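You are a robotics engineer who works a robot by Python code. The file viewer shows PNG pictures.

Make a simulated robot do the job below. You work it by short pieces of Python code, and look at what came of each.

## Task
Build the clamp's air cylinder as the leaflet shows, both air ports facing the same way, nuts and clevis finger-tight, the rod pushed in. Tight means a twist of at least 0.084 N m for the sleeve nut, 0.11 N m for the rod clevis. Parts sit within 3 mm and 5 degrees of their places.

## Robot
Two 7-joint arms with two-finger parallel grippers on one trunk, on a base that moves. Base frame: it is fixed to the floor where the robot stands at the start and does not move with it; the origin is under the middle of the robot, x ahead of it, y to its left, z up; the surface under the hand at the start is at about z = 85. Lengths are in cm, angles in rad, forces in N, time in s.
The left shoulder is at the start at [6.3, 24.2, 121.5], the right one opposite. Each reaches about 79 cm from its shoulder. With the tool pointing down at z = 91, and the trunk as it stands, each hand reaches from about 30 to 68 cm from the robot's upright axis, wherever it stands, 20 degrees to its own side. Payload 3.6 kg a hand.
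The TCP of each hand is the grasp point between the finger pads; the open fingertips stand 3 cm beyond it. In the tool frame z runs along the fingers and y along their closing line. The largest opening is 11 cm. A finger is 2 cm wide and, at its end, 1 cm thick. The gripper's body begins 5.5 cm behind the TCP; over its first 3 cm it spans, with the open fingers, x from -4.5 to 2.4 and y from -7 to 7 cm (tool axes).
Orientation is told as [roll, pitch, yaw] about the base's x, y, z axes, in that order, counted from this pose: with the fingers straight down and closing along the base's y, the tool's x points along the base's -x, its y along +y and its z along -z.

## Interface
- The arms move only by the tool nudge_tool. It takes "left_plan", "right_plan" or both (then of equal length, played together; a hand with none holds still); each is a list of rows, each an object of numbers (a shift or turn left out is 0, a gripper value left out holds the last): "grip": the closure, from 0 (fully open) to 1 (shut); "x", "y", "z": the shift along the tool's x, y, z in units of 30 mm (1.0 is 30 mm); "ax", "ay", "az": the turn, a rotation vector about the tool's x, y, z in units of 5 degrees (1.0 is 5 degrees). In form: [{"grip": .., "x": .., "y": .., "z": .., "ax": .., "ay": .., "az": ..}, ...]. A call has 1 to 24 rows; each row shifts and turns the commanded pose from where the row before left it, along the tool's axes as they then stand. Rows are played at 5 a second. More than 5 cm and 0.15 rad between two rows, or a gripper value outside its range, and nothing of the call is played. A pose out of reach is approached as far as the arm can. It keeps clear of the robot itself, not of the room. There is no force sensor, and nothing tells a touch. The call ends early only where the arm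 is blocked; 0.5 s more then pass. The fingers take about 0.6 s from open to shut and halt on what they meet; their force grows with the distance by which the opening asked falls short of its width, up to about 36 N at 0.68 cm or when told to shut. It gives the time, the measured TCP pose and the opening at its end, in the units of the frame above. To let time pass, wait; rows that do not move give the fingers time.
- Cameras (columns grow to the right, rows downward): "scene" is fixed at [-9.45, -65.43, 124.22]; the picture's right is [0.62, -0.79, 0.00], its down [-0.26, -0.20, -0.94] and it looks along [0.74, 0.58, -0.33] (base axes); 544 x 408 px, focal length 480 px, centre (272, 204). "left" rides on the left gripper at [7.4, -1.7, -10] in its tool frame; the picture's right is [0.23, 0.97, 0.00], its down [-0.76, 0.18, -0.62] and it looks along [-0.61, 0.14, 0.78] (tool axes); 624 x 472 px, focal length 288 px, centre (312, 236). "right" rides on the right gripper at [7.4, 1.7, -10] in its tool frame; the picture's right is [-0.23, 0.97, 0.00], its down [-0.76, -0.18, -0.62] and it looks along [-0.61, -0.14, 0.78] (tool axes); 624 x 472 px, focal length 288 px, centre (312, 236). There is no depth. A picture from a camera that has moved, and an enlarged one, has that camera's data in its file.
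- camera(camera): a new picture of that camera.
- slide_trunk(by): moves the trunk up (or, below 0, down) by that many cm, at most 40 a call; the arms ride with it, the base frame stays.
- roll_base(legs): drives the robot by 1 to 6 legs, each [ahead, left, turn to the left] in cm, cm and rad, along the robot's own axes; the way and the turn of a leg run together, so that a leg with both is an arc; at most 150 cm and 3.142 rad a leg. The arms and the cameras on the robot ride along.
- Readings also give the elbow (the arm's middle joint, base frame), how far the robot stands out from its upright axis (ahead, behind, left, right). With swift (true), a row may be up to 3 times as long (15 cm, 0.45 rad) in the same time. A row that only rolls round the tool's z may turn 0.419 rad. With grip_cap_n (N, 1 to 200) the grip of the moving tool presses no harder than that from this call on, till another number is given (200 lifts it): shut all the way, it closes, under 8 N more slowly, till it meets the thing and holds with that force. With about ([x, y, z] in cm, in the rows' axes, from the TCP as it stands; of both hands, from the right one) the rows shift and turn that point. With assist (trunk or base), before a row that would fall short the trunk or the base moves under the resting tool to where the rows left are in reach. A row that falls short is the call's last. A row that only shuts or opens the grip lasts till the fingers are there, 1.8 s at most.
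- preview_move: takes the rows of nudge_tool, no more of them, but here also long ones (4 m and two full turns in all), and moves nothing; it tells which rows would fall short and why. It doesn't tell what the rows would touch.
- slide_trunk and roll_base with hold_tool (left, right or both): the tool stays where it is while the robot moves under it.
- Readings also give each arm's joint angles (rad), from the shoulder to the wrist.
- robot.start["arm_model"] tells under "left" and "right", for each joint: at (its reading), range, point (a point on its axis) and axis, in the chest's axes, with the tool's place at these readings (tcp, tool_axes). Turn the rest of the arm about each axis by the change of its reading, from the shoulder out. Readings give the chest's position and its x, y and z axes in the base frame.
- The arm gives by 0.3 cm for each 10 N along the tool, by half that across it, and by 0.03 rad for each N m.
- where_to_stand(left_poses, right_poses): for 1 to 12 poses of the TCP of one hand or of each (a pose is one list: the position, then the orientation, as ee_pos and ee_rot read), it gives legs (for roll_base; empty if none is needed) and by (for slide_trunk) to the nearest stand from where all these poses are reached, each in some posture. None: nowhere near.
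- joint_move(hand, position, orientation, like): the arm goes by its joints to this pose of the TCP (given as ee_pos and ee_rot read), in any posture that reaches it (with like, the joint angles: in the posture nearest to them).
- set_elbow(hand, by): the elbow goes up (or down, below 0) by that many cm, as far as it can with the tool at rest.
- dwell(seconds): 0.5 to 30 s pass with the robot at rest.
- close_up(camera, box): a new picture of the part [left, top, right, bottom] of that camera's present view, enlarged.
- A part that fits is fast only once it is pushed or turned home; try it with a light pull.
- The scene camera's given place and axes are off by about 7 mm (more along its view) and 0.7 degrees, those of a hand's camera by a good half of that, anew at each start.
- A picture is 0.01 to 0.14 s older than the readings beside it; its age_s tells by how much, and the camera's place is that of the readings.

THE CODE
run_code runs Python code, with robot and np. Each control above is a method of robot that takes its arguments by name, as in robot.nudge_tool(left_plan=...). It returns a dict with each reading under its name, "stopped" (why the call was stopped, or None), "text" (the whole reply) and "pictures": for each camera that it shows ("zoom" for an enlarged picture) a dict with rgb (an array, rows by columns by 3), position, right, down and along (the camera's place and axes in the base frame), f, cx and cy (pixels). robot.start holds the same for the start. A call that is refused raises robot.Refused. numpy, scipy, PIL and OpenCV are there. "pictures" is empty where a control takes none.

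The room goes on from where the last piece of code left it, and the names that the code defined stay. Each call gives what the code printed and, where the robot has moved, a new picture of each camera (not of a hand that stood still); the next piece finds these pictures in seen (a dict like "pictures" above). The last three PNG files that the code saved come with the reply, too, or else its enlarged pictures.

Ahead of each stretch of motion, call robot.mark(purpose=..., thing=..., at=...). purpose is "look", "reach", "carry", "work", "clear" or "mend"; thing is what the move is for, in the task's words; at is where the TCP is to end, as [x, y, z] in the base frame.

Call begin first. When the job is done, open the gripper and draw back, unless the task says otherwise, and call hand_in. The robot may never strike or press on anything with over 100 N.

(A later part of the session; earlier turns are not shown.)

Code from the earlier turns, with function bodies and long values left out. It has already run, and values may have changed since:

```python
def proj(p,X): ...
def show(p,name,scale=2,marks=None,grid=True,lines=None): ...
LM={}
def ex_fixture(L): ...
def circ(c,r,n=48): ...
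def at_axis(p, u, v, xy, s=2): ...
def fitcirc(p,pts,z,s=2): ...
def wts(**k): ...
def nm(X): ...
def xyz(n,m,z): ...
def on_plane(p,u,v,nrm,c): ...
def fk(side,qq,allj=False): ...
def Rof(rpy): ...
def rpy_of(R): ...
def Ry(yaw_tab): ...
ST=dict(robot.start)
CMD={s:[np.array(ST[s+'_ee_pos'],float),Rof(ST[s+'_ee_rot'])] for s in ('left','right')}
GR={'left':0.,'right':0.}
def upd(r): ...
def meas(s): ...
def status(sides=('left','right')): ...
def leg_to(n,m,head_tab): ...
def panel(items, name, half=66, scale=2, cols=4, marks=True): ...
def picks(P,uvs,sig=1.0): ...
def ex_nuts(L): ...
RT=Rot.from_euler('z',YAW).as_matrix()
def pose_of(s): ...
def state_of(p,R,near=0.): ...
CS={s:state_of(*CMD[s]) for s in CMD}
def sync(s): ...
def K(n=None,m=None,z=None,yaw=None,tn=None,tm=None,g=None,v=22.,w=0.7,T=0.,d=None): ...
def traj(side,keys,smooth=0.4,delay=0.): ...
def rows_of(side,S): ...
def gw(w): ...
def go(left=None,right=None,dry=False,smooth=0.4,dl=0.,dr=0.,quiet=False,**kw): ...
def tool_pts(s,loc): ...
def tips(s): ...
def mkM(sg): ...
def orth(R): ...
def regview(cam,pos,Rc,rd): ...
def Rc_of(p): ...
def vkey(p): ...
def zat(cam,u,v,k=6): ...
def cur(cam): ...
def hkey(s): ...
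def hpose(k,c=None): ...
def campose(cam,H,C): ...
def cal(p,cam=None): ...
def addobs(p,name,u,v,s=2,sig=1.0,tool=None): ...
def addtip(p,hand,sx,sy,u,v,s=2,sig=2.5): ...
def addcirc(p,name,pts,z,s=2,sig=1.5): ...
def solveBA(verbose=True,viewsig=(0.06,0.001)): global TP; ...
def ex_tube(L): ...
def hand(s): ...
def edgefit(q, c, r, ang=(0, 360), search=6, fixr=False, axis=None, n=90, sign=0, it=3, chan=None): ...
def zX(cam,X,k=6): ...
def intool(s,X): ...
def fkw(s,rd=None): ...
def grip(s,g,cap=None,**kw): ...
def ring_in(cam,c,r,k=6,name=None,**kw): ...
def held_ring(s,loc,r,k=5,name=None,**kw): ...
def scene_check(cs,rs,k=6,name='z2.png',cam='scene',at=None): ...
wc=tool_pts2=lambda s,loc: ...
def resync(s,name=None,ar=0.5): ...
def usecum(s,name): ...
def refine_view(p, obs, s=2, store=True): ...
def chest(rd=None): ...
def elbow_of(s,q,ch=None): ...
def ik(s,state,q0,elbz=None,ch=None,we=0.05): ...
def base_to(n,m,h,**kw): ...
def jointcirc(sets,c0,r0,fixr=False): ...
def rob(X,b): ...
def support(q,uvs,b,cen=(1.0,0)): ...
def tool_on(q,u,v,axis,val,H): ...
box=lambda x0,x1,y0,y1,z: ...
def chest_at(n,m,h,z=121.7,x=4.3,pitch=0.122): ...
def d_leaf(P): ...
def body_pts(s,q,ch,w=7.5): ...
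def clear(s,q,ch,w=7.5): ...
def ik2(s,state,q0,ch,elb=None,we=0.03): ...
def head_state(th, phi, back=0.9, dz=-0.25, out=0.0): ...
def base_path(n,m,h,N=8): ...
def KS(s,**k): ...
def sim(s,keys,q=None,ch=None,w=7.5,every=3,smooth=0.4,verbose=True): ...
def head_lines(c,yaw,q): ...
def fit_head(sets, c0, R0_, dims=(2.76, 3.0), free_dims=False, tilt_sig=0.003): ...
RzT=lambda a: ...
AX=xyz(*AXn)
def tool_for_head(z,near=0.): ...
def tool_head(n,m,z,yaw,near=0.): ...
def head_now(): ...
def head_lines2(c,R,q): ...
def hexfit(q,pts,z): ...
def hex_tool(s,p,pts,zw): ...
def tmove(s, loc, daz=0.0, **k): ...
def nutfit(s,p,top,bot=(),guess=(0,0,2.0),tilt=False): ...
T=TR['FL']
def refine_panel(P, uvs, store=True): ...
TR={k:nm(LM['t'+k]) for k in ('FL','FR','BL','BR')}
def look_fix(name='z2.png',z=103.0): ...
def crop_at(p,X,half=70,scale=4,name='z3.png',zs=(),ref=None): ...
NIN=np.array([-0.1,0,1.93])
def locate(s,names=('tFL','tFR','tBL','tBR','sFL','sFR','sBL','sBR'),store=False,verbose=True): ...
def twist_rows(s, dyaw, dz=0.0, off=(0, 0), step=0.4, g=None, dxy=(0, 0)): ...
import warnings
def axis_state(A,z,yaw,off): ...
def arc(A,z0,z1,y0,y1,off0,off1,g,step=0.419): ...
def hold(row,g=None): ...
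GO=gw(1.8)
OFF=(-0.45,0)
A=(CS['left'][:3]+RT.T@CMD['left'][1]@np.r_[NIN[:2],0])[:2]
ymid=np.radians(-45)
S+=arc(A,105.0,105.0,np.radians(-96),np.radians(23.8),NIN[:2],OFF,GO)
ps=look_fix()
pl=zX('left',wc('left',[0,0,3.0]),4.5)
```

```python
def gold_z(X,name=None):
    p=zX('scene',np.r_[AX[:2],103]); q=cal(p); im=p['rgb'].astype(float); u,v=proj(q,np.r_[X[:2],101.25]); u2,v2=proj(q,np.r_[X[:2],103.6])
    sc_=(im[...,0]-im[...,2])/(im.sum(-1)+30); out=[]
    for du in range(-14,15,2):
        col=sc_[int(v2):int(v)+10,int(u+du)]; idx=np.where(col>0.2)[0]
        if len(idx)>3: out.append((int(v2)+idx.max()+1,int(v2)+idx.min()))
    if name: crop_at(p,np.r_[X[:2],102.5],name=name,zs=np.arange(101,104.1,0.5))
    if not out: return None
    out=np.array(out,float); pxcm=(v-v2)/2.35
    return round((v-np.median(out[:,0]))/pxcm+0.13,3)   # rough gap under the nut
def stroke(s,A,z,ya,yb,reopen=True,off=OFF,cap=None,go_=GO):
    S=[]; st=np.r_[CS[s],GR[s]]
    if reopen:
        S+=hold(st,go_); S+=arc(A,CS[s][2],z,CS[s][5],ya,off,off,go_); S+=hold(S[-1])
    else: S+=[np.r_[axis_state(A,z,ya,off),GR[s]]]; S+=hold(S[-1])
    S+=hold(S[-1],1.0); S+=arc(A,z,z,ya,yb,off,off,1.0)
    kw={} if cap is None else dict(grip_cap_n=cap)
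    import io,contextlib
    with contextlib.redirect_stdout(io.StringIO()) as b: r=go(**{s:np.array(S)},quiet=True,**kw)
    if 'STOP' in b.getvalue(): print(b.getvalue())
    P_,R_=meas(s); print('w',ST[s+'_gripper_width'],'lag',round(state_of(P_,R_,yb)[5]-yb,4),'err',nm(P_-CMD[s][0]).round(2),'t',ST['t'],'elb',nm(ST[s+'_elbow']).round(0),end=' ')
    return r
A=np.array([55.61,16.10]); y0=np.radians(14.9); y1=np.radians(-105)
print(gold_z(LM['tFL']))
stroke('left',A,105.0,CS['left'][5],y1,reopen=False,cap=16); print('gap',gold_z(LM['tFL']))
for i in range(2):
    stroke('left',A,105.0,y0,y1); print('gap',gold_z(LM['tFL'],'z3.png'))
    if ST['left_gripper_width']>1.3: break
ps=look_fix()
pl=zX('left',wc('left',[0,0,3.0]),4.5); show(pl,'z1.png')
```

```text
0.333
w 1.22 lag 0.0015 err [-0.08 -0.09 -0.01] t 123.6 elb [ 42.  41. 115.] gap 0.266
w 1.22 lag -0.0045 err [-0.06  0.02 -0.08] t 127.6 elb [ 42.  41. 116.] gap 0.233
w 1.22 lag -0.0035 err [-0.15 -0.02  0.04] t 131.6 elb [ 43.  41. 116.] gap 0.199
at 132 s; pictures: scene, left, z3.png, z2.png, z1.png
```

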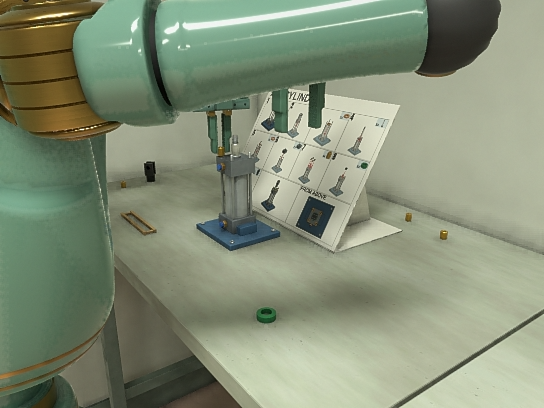

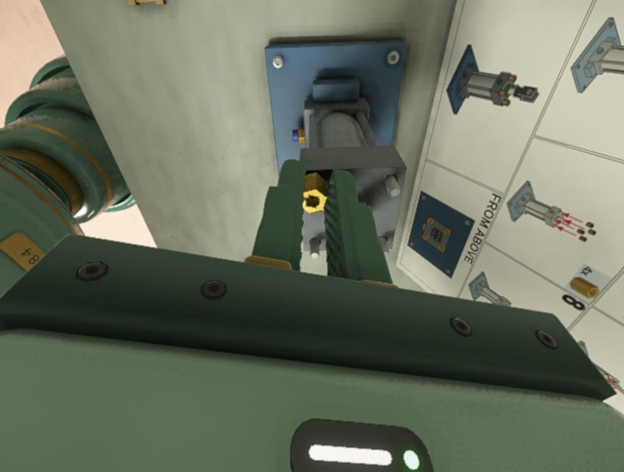

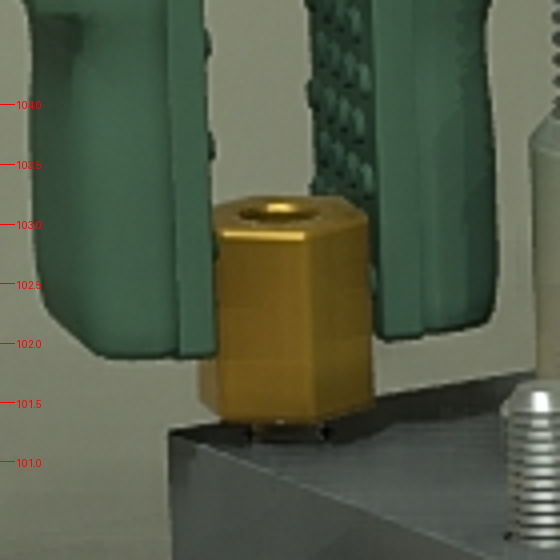

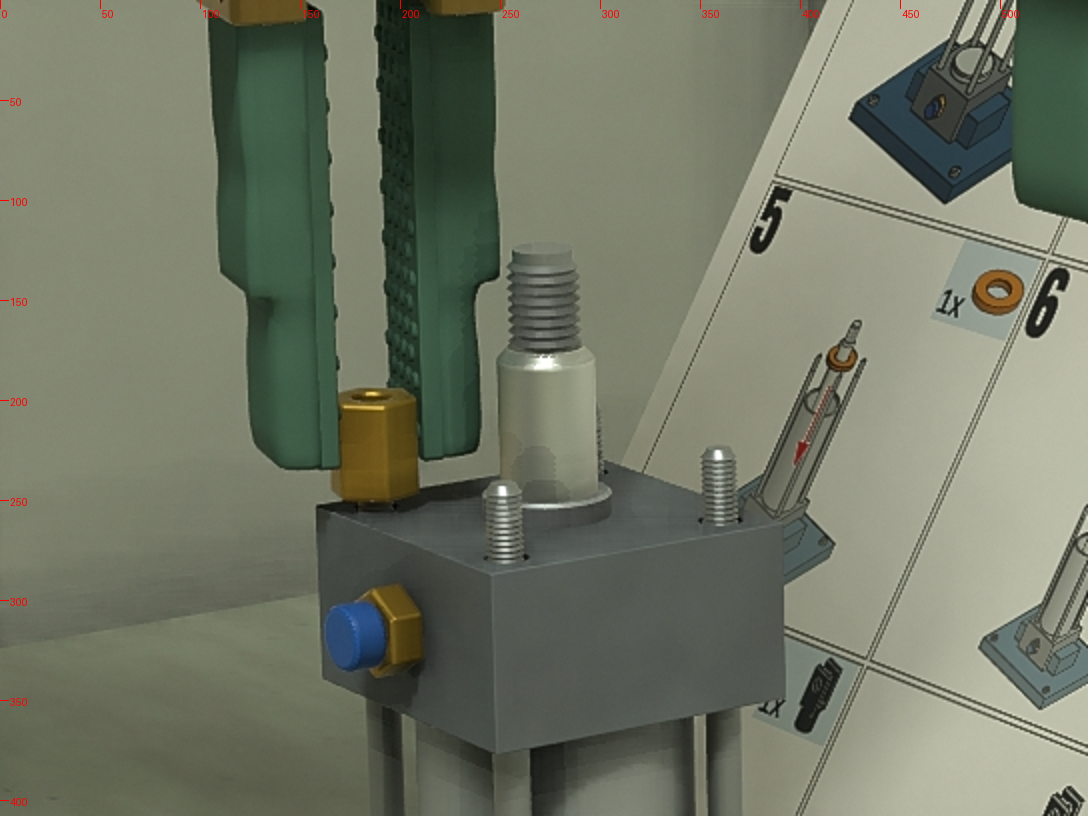

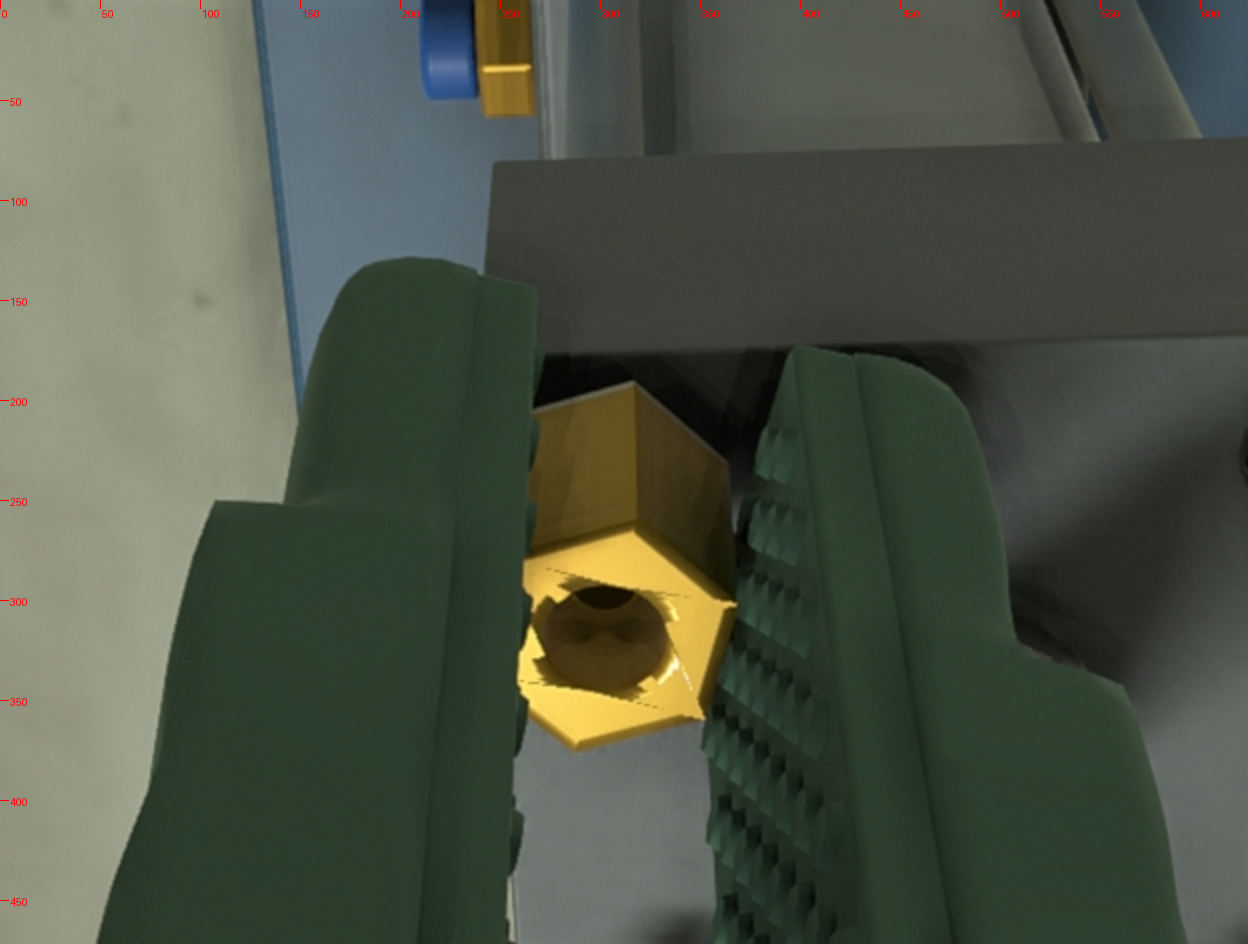

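```python
status()
```

```text
left nm [ 55.579  16.511 105.04 ] err [-0.147 -0.024  0.04 ] roterr [ 0.005 -0.001 -0.003] yawT -1.836 w 1.22 q [1.471, 0.436, -1.208, 1.789, 2.327, -2.395, 0.258] elb [ 42.7  41.  115.9]
right nm [ 52.848 -11.081 113.98 ] err [-0.152 -0.081 -0.02 ] roterr [-0.    -0.001 -0.001] yawT -1.572 w 5.12 q [1.838, 0.784, -1.344, 2.053, -2.147, 2.278, -0.979] elb [ 45.8 -38.  125.7]
t 131.6 stopped None chest [ 15.638   3.125 121.72 ]
at 132 s; pictures: none, as the robot has not moved
```

```python
robot.mark(purpose='work',thing='sleeve nut',at=list(xyz(A[0],A[1],105.0)))
for i in range(4):
    stroke('left',A,105.0,y0,y1); print('gap',gold_z(LM['tFL'],'z3.png'))
    if ST['left_gripper_width']>1.28: break
p=zX('left',np.r_[LM['tFL'][:2],103.0],5); show(p,'z1.png')
```

```text
w 1.22 lag -0.0015 err [-0.13  0.    0.04] t 136.0 elb [ 42.  41. 116.] gap 0.132
w 1.22 lag 0.0015 err [-0.07  0.04 -0.01] t 140.1 elb [ 42.  41. 116.] gap 0.099
w 1.22 lag 0.0035 err [-0.09  0.02  0.03] t 144.1 elb [ 43.  41. 116.] gap 0.099
w 1.22 lag -0.0005 err [-0.07  0.05  0.03] t 148.2 elb [ 43.  41. 116.] gap 0.031
at 148 s; pictures: scene, z3.png, z1.png
```

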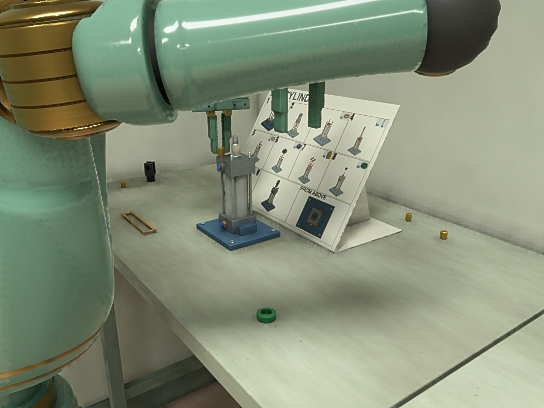

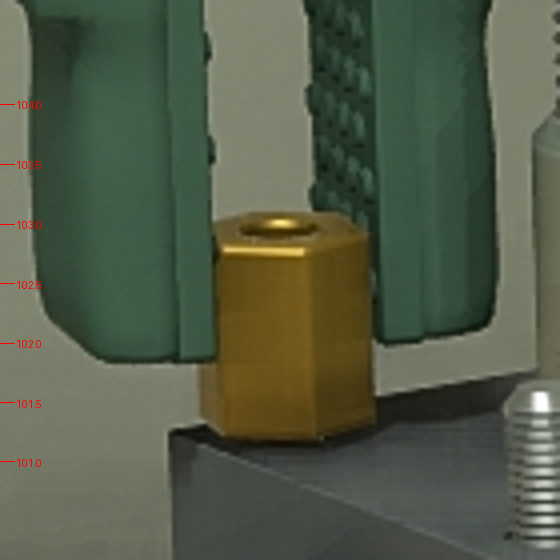

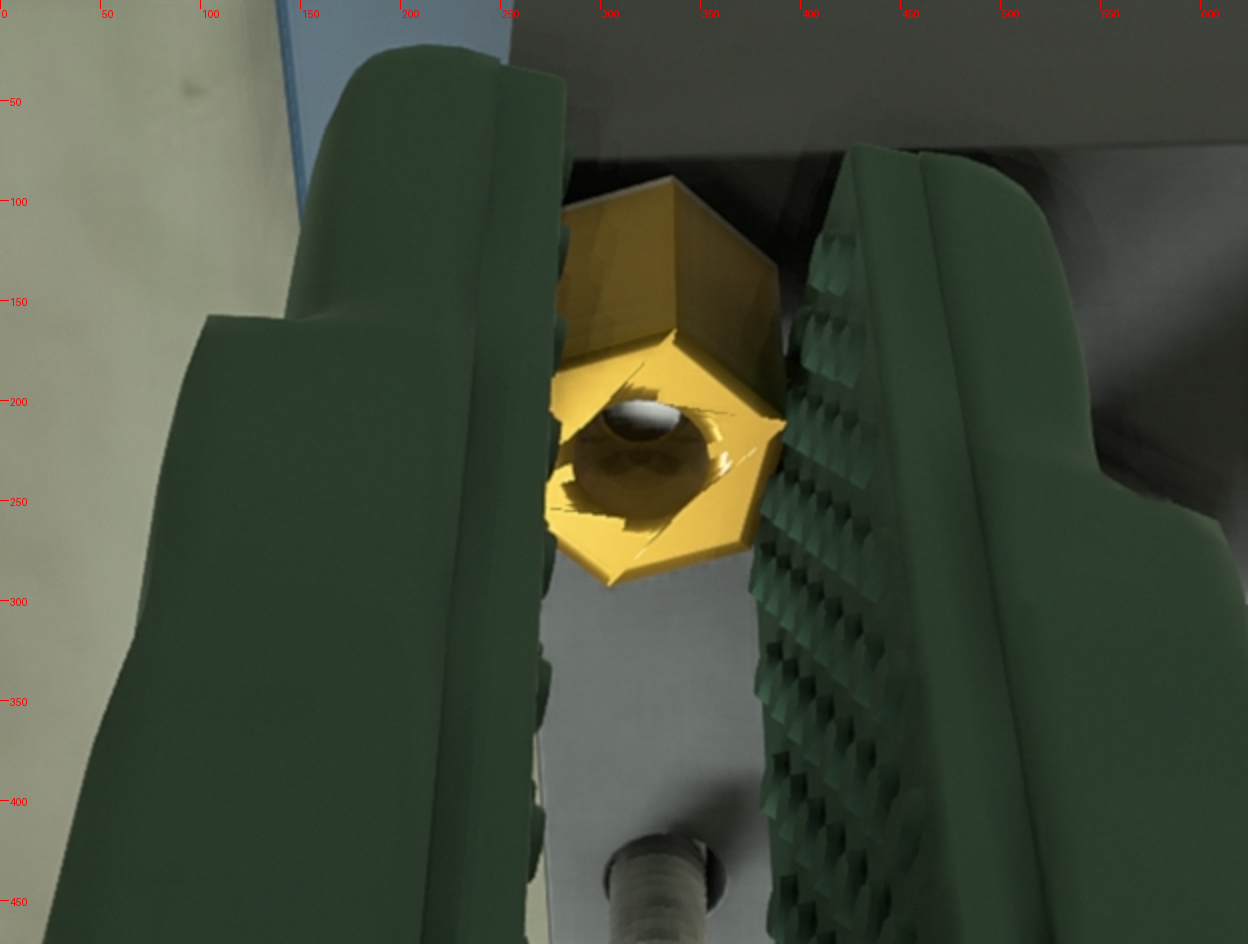

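```python
stroke('left',A,105.0,y0,y1); print('gap',gold_z(LM['tFL'],'z3.png'))
p=zX('left',np.r_[LM['tFL'][:2],103.0],5); show(p,'z1.png')
```

```text
w 1.22 lag 0.0005 err [-0.09  0.08 -0.06] t 153.0 elb [ 43.  41. 116.] gap 0.031
at 153 s; pictures: scene, z3.png, z1.png
```

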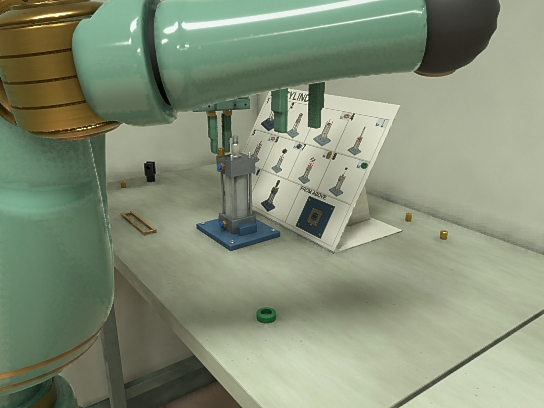

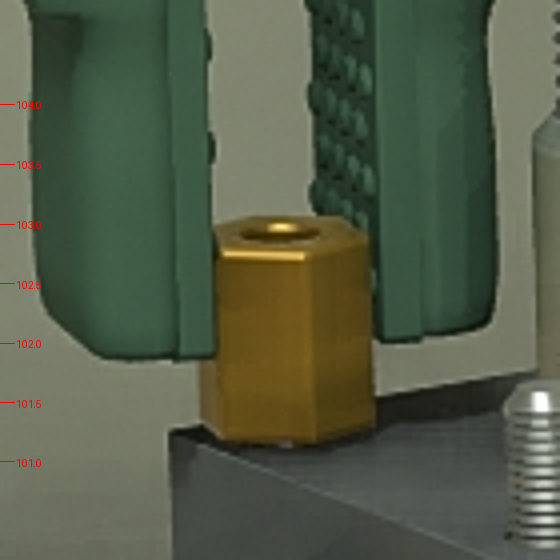

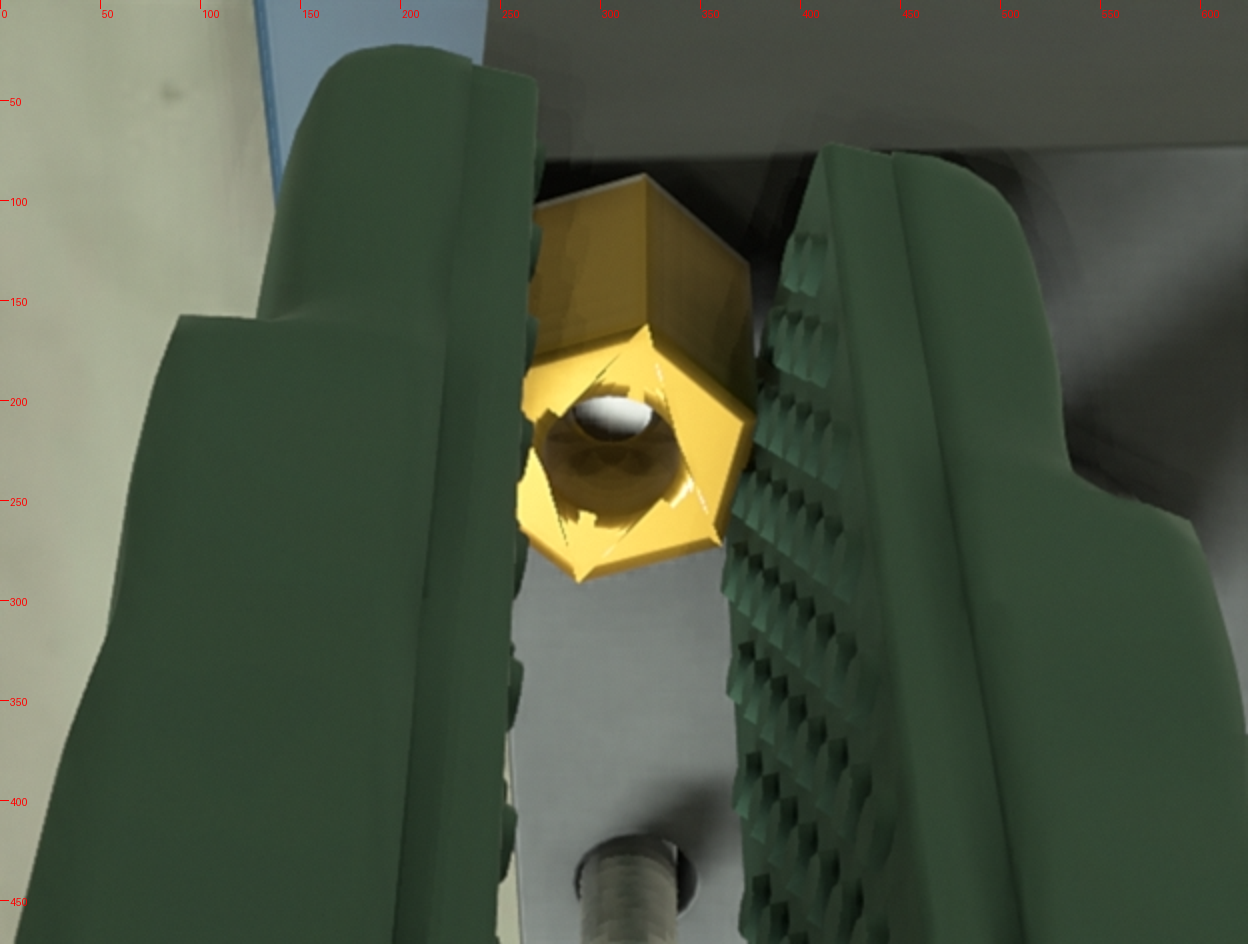

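```python
stroke('left',A,105.0,y0,y1); print('gap',gold_z(LM['tFL'],'z3.png'))
p=zX('left',np.r_[LM['tFL'][:2],103.0],5); show(p,'z1.png')
```

```text
w 1.22 lag -0.0025 err [-0.05  0.04 -0.12] t 157.1 elb [ 43.  41. 116.] gap -0.002
at 157 s; pictures: scene, z3.png, z1.png
```

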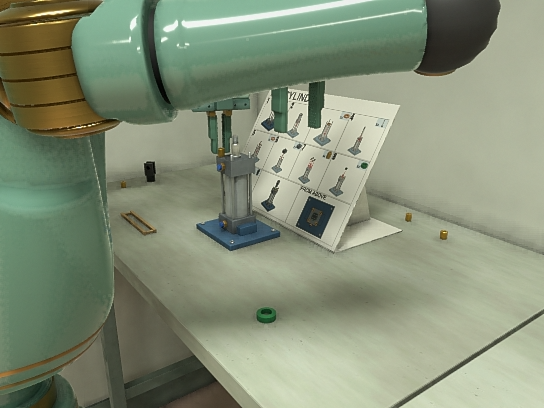

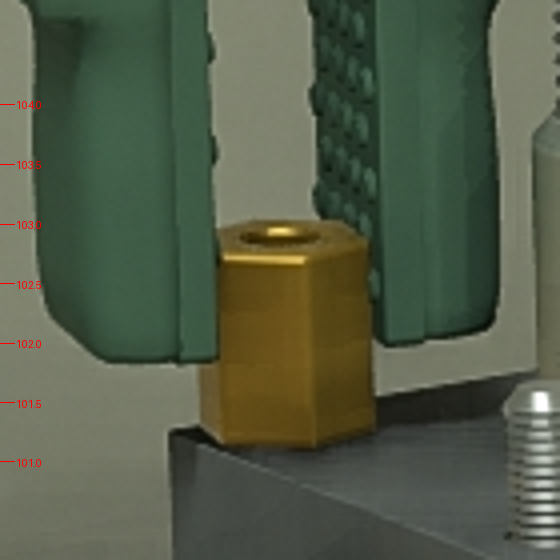

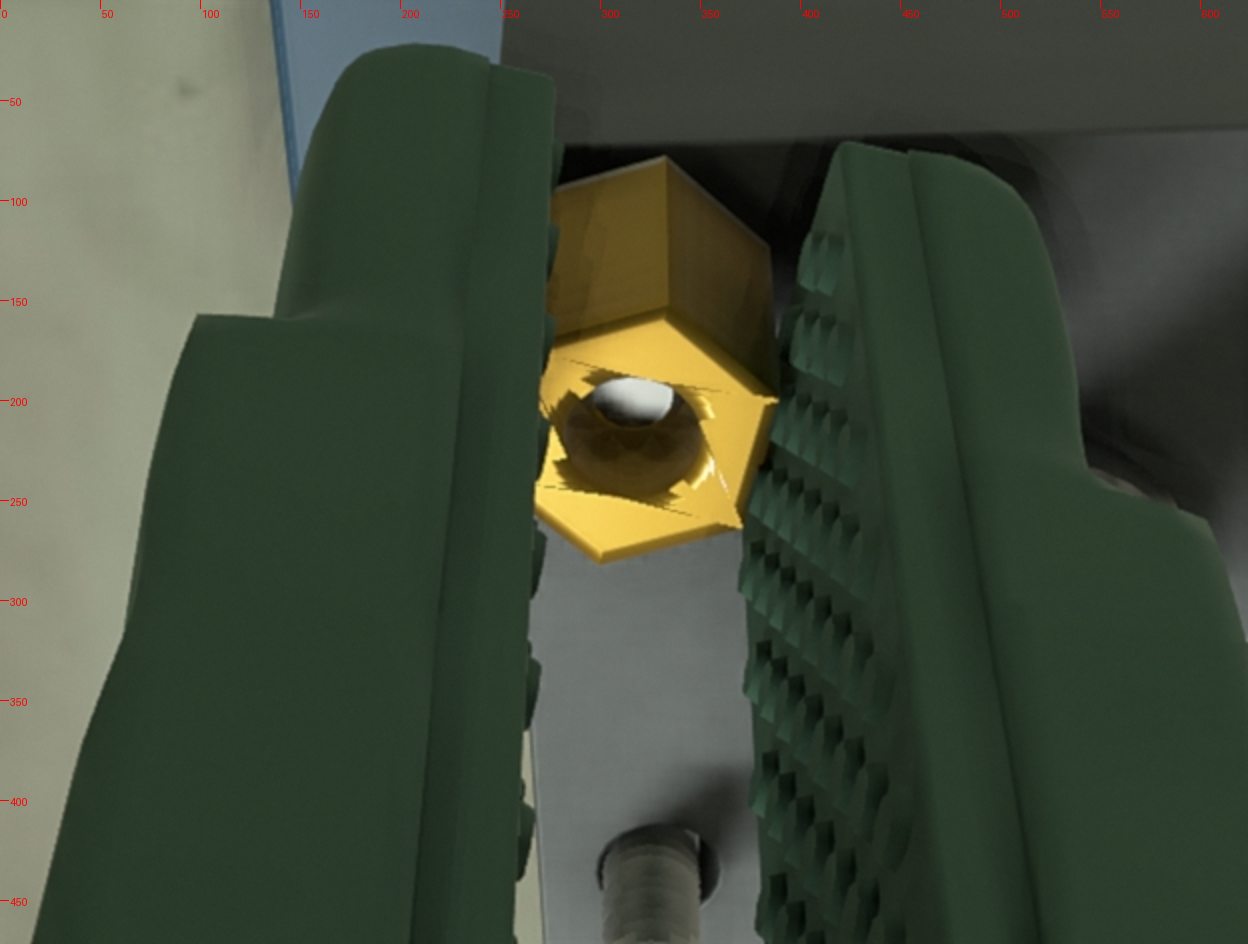

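```python
stroke('left',A,105.0,y0,y1); print('gap',gold_z(LM['tFL'],'z3.png'))
p=zX('left',np.r_[LM['tFL'][:2],103.0],5); show(p,'z1.png')
```

```text
w 1.22 lag -0.0045 err [-0.04  0.09 -0.08] t 161.3 elb [ 43.  41. 116.] gap -0.002
at 161 s; pictures: scene, z3.png, z1.png
```

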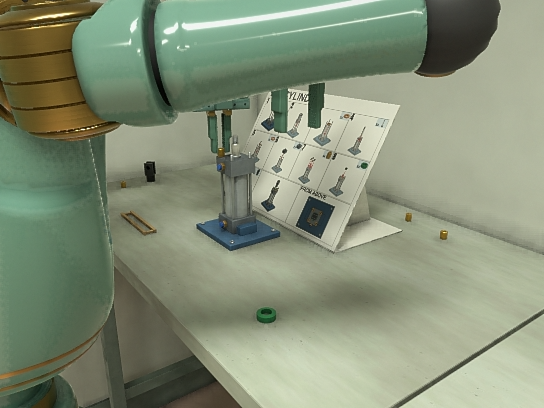

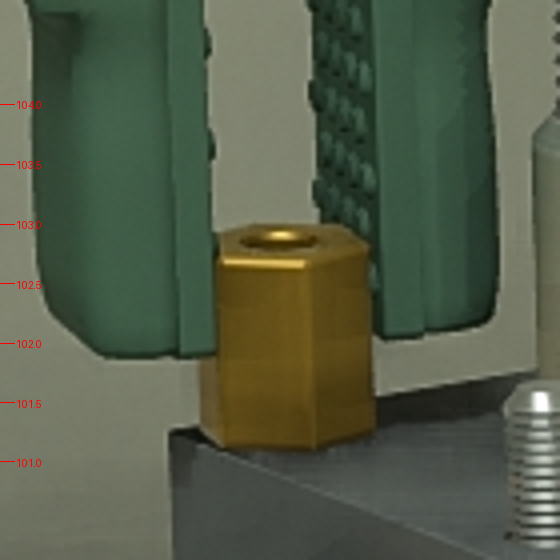

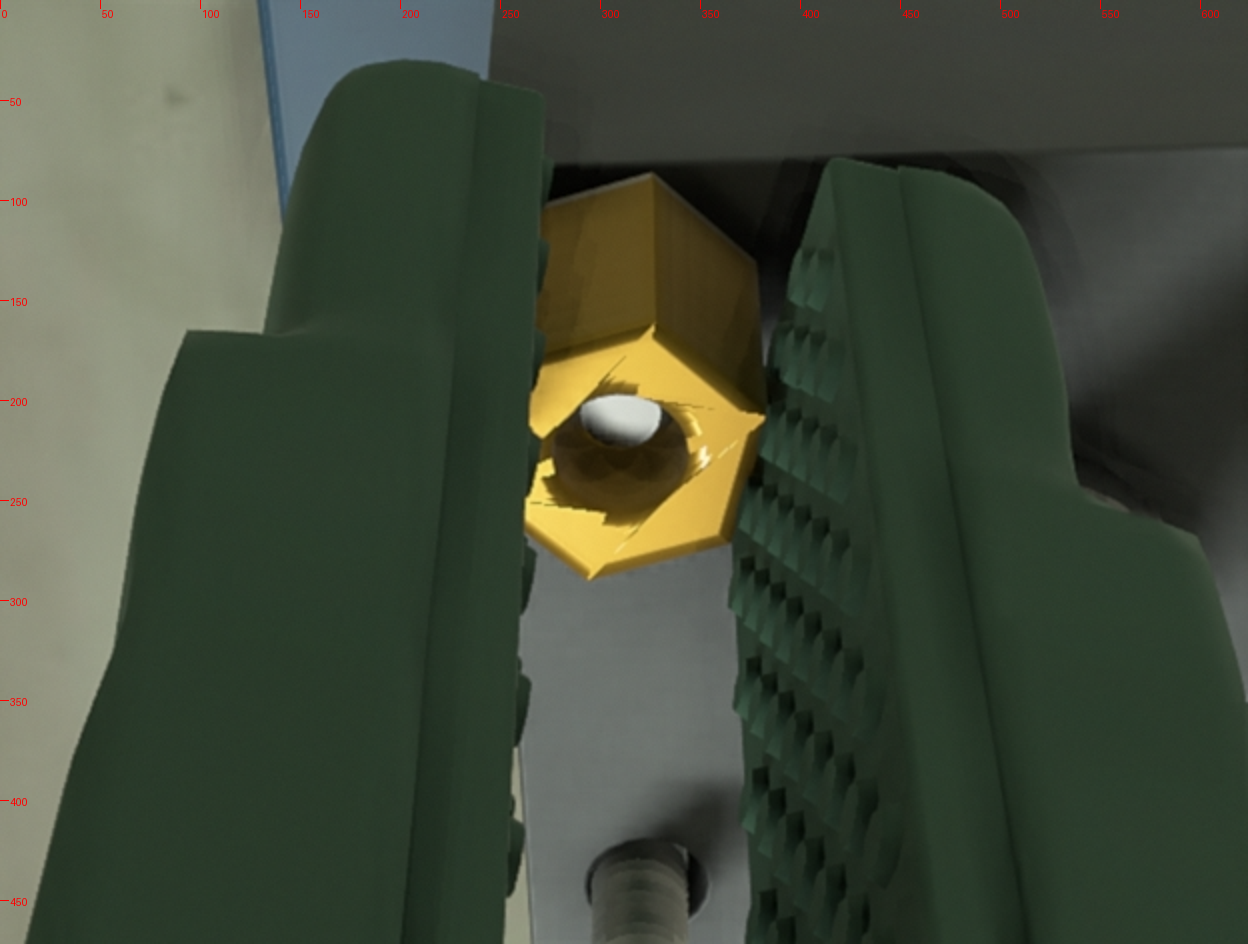

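```python
stroke('left',A,105.0,y0,y1); print('gap',gold_z(LM['tFL'],'z3.png'))
p=zX('left',np.r_[LM['tFL'][:2],103.0],5); show(p,'z1.png')
```

```text
w 1.22 lag -0.0025 err [-0.06  0.02 -0.08] t 165.3 elb [ 42.  41. 117.] gap -0.036
at 165 s; pictures: scene, z3.png, z1.png
```

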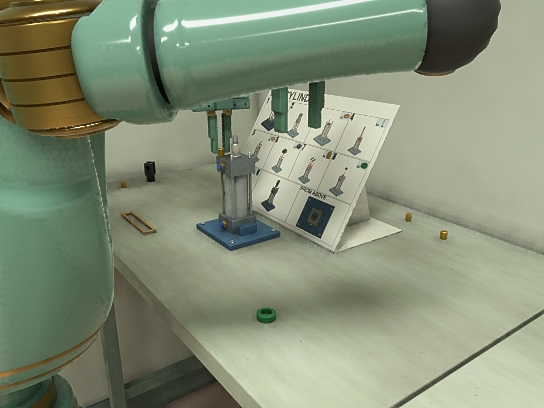

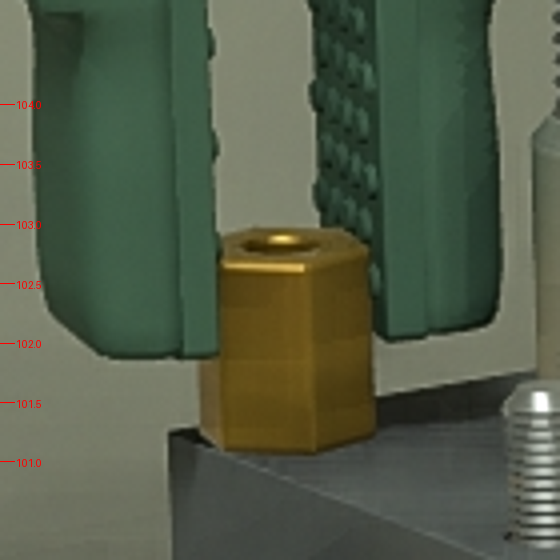

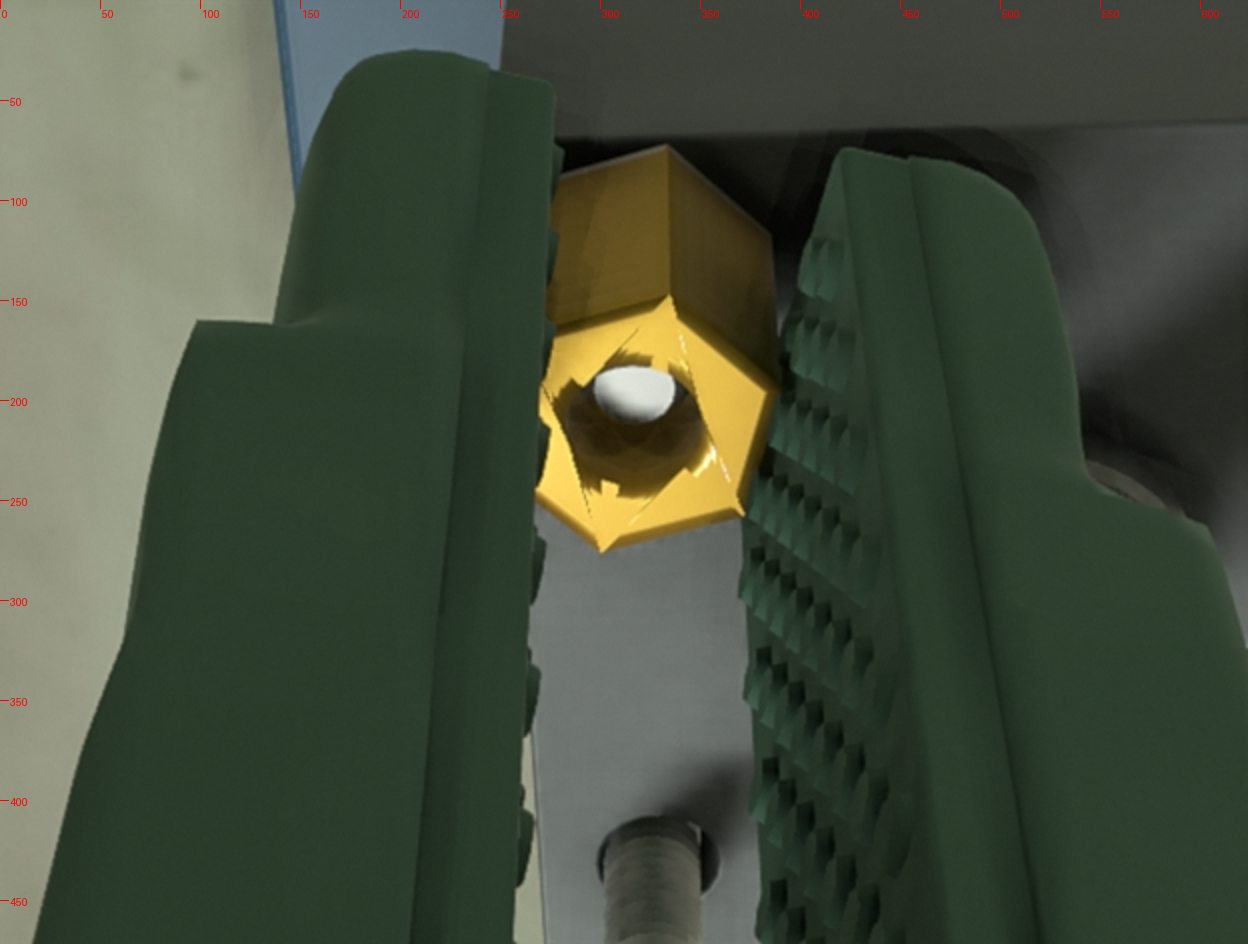

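```python
stroke('left',A,105.0,y0,y1); print('gap',gold_z(LM['tFL'],'z3.png'))
p=zX('left',np.r_[LM['tFL'][:2],103.0],5); show(p,'z1.png')
```

```text
w 1.37 lag 0.0055 err [ 0.02 -0.03  0.13] t 169.4 elb [ 42.  41. 116.] gap -0.069
at 169 s; pictures: scene, z3.png, z1.png
```

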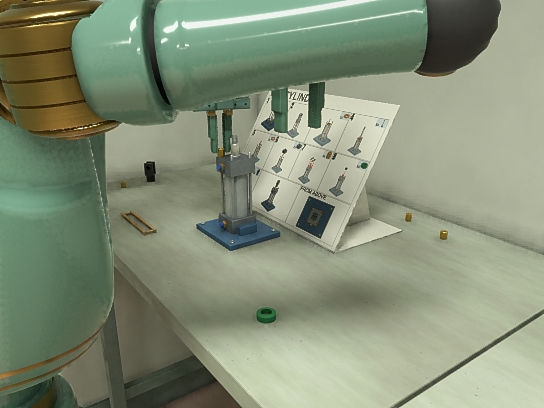

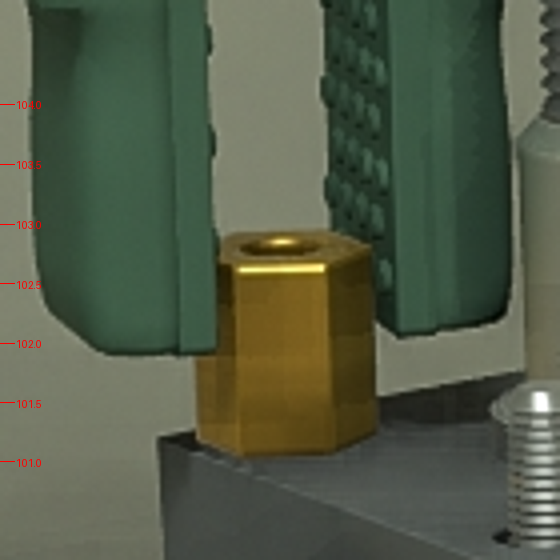

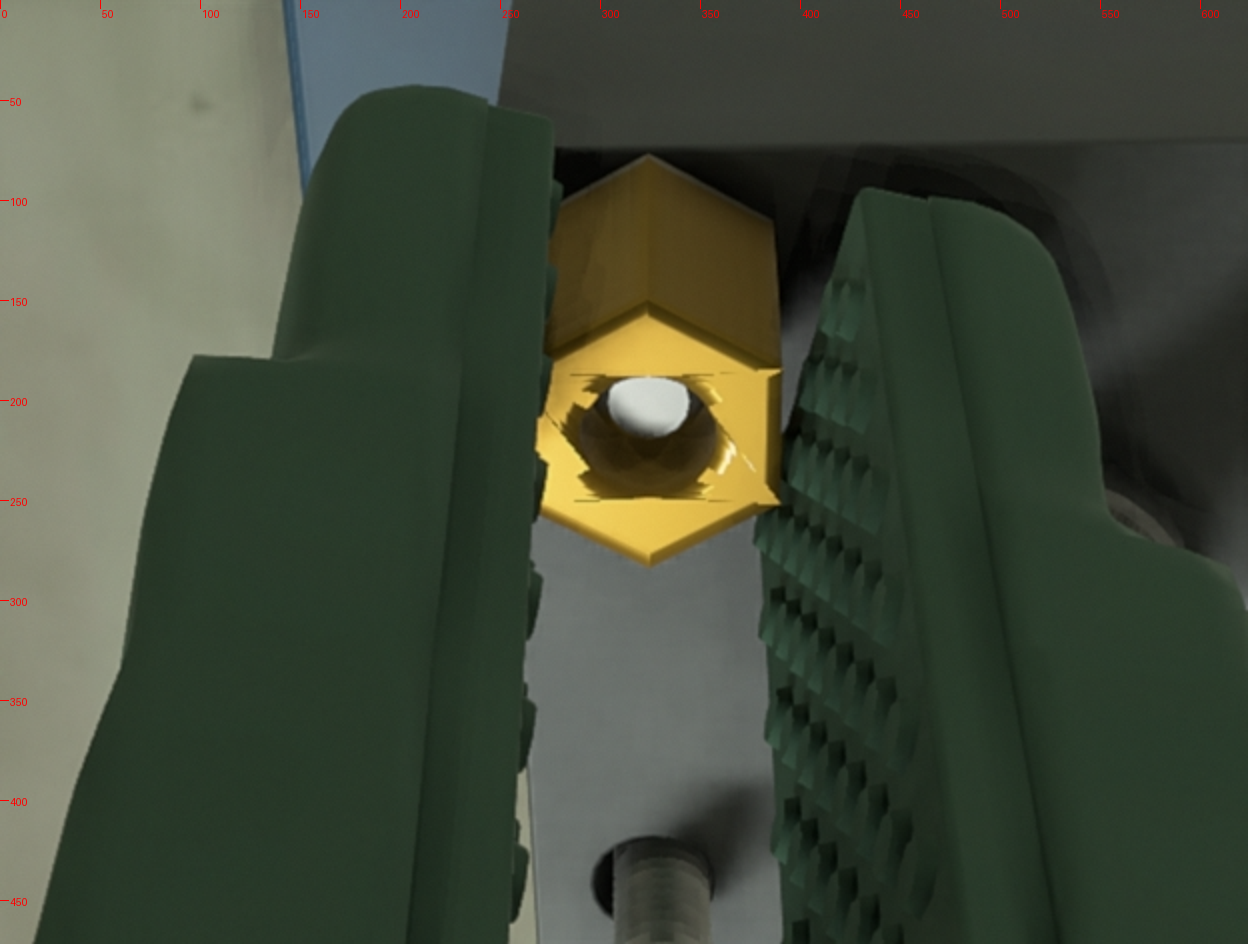

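```python
p=zX('scene',np.r_[AX[:2],96],4); show(p,'z1.png')
p=look_fix('z2.png',101.0)
print({k:nm(v).round(2) for k,v in LM.items()})
print(HIST if 'HIST' in globals() else None)
```

```text
{'tFR': array([ 55.5 ,  12.02, 102.42]), 'G': array([ 44.03, -15.31,  86.03]), 'N1': array([43.14, 17.2 , 86.64]), 'W1': array([46.08, -2.26, 85.46]), 'W2': array([ 60.59, -14.53,  85.46]), 'clH': array([56.96, 59.16, 89.28]), 'lfL': array([67.85, 35.71, 86.22]), 'lfM': array([67.63, 25.69, 86.22]), 'lfR': array([66.93, -4.47, 86.22]), 'sBL': array([62.49, 19.93, 86.52]), 'sBR': array([62.43,  8.14, 86.52]), 'sFL': array([52.71, 19.98, 86.52]), 'sFR': array([52.64,  8.19, 86.51]), 'spig': array([57.56, 14.05, 89.65]), 'tBL': array([ 59.61,  16.09, 102.42]), 'tBR': array([ 59.59,  12.  , 102.42]), 'tFL': array([ 55.52,  16.12, 102.42]), 'wB': array([44.  , 24.16, 85.77]), 'wB2': array([44.07, 38.12, 85.77]), 'wF': array([41.27, 24.18, 85.77]), 'wF2': array([41.33, 38.09, 85.77]), 'NA': array([91.83, -2.42, 86.64]), 'NB': array([ 89.57, -13.05,  86.64]), 'NC': array([49.47, 58.69, 86.64]), 'ptop': array([ 46.1 ,  50.7 , 100.48]), 'tube': array([ 69.94, -29.86,  93.99]), 'tube2': array([ 64.72, -30.05,  94.  ])}
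None
at 169 s; pictures: z1.png, z2.png
```

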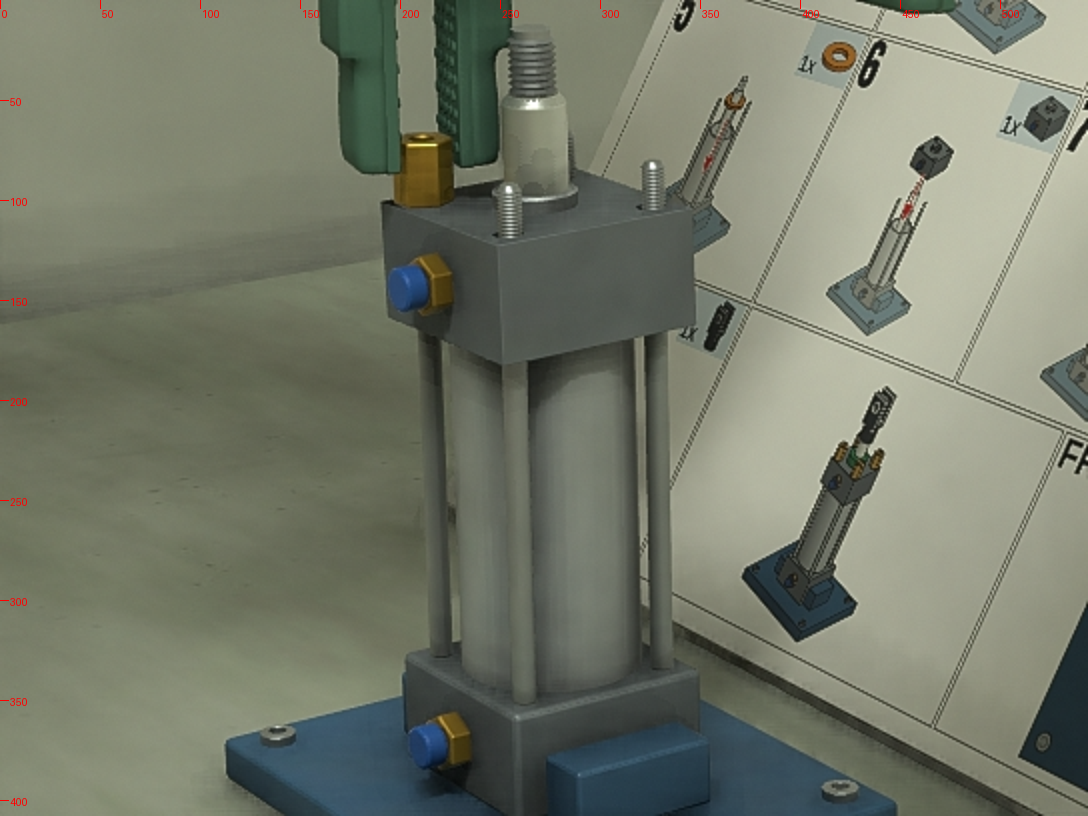

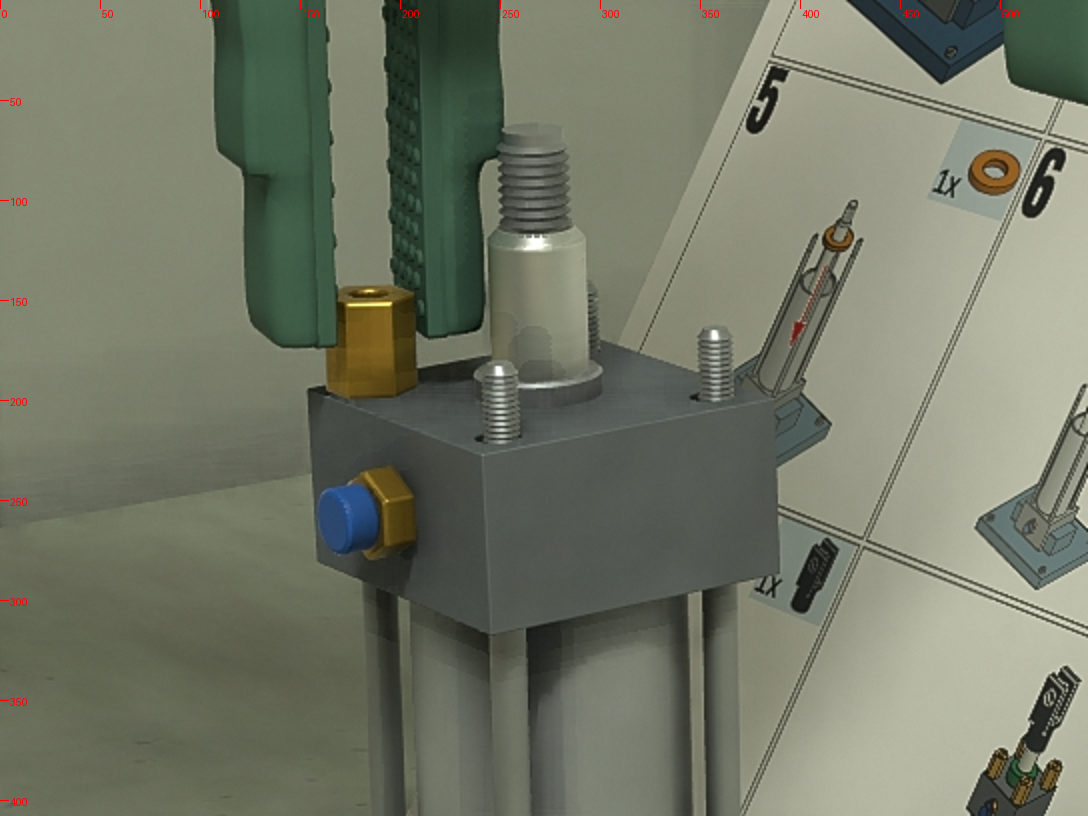

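```python
p=zX('scene',LM['NC']+[0,0,-0.5],6); crop_at(p,LM['NC']+[0,0,-0.8],half=40,scale=8,name='z1.png')
show(p,'z2.png')
print(nm(cal(p)['position']))
```

```text
[  9.232 -64.524 124.215]
at 169 s; pictures: z1.png, z2.png
```

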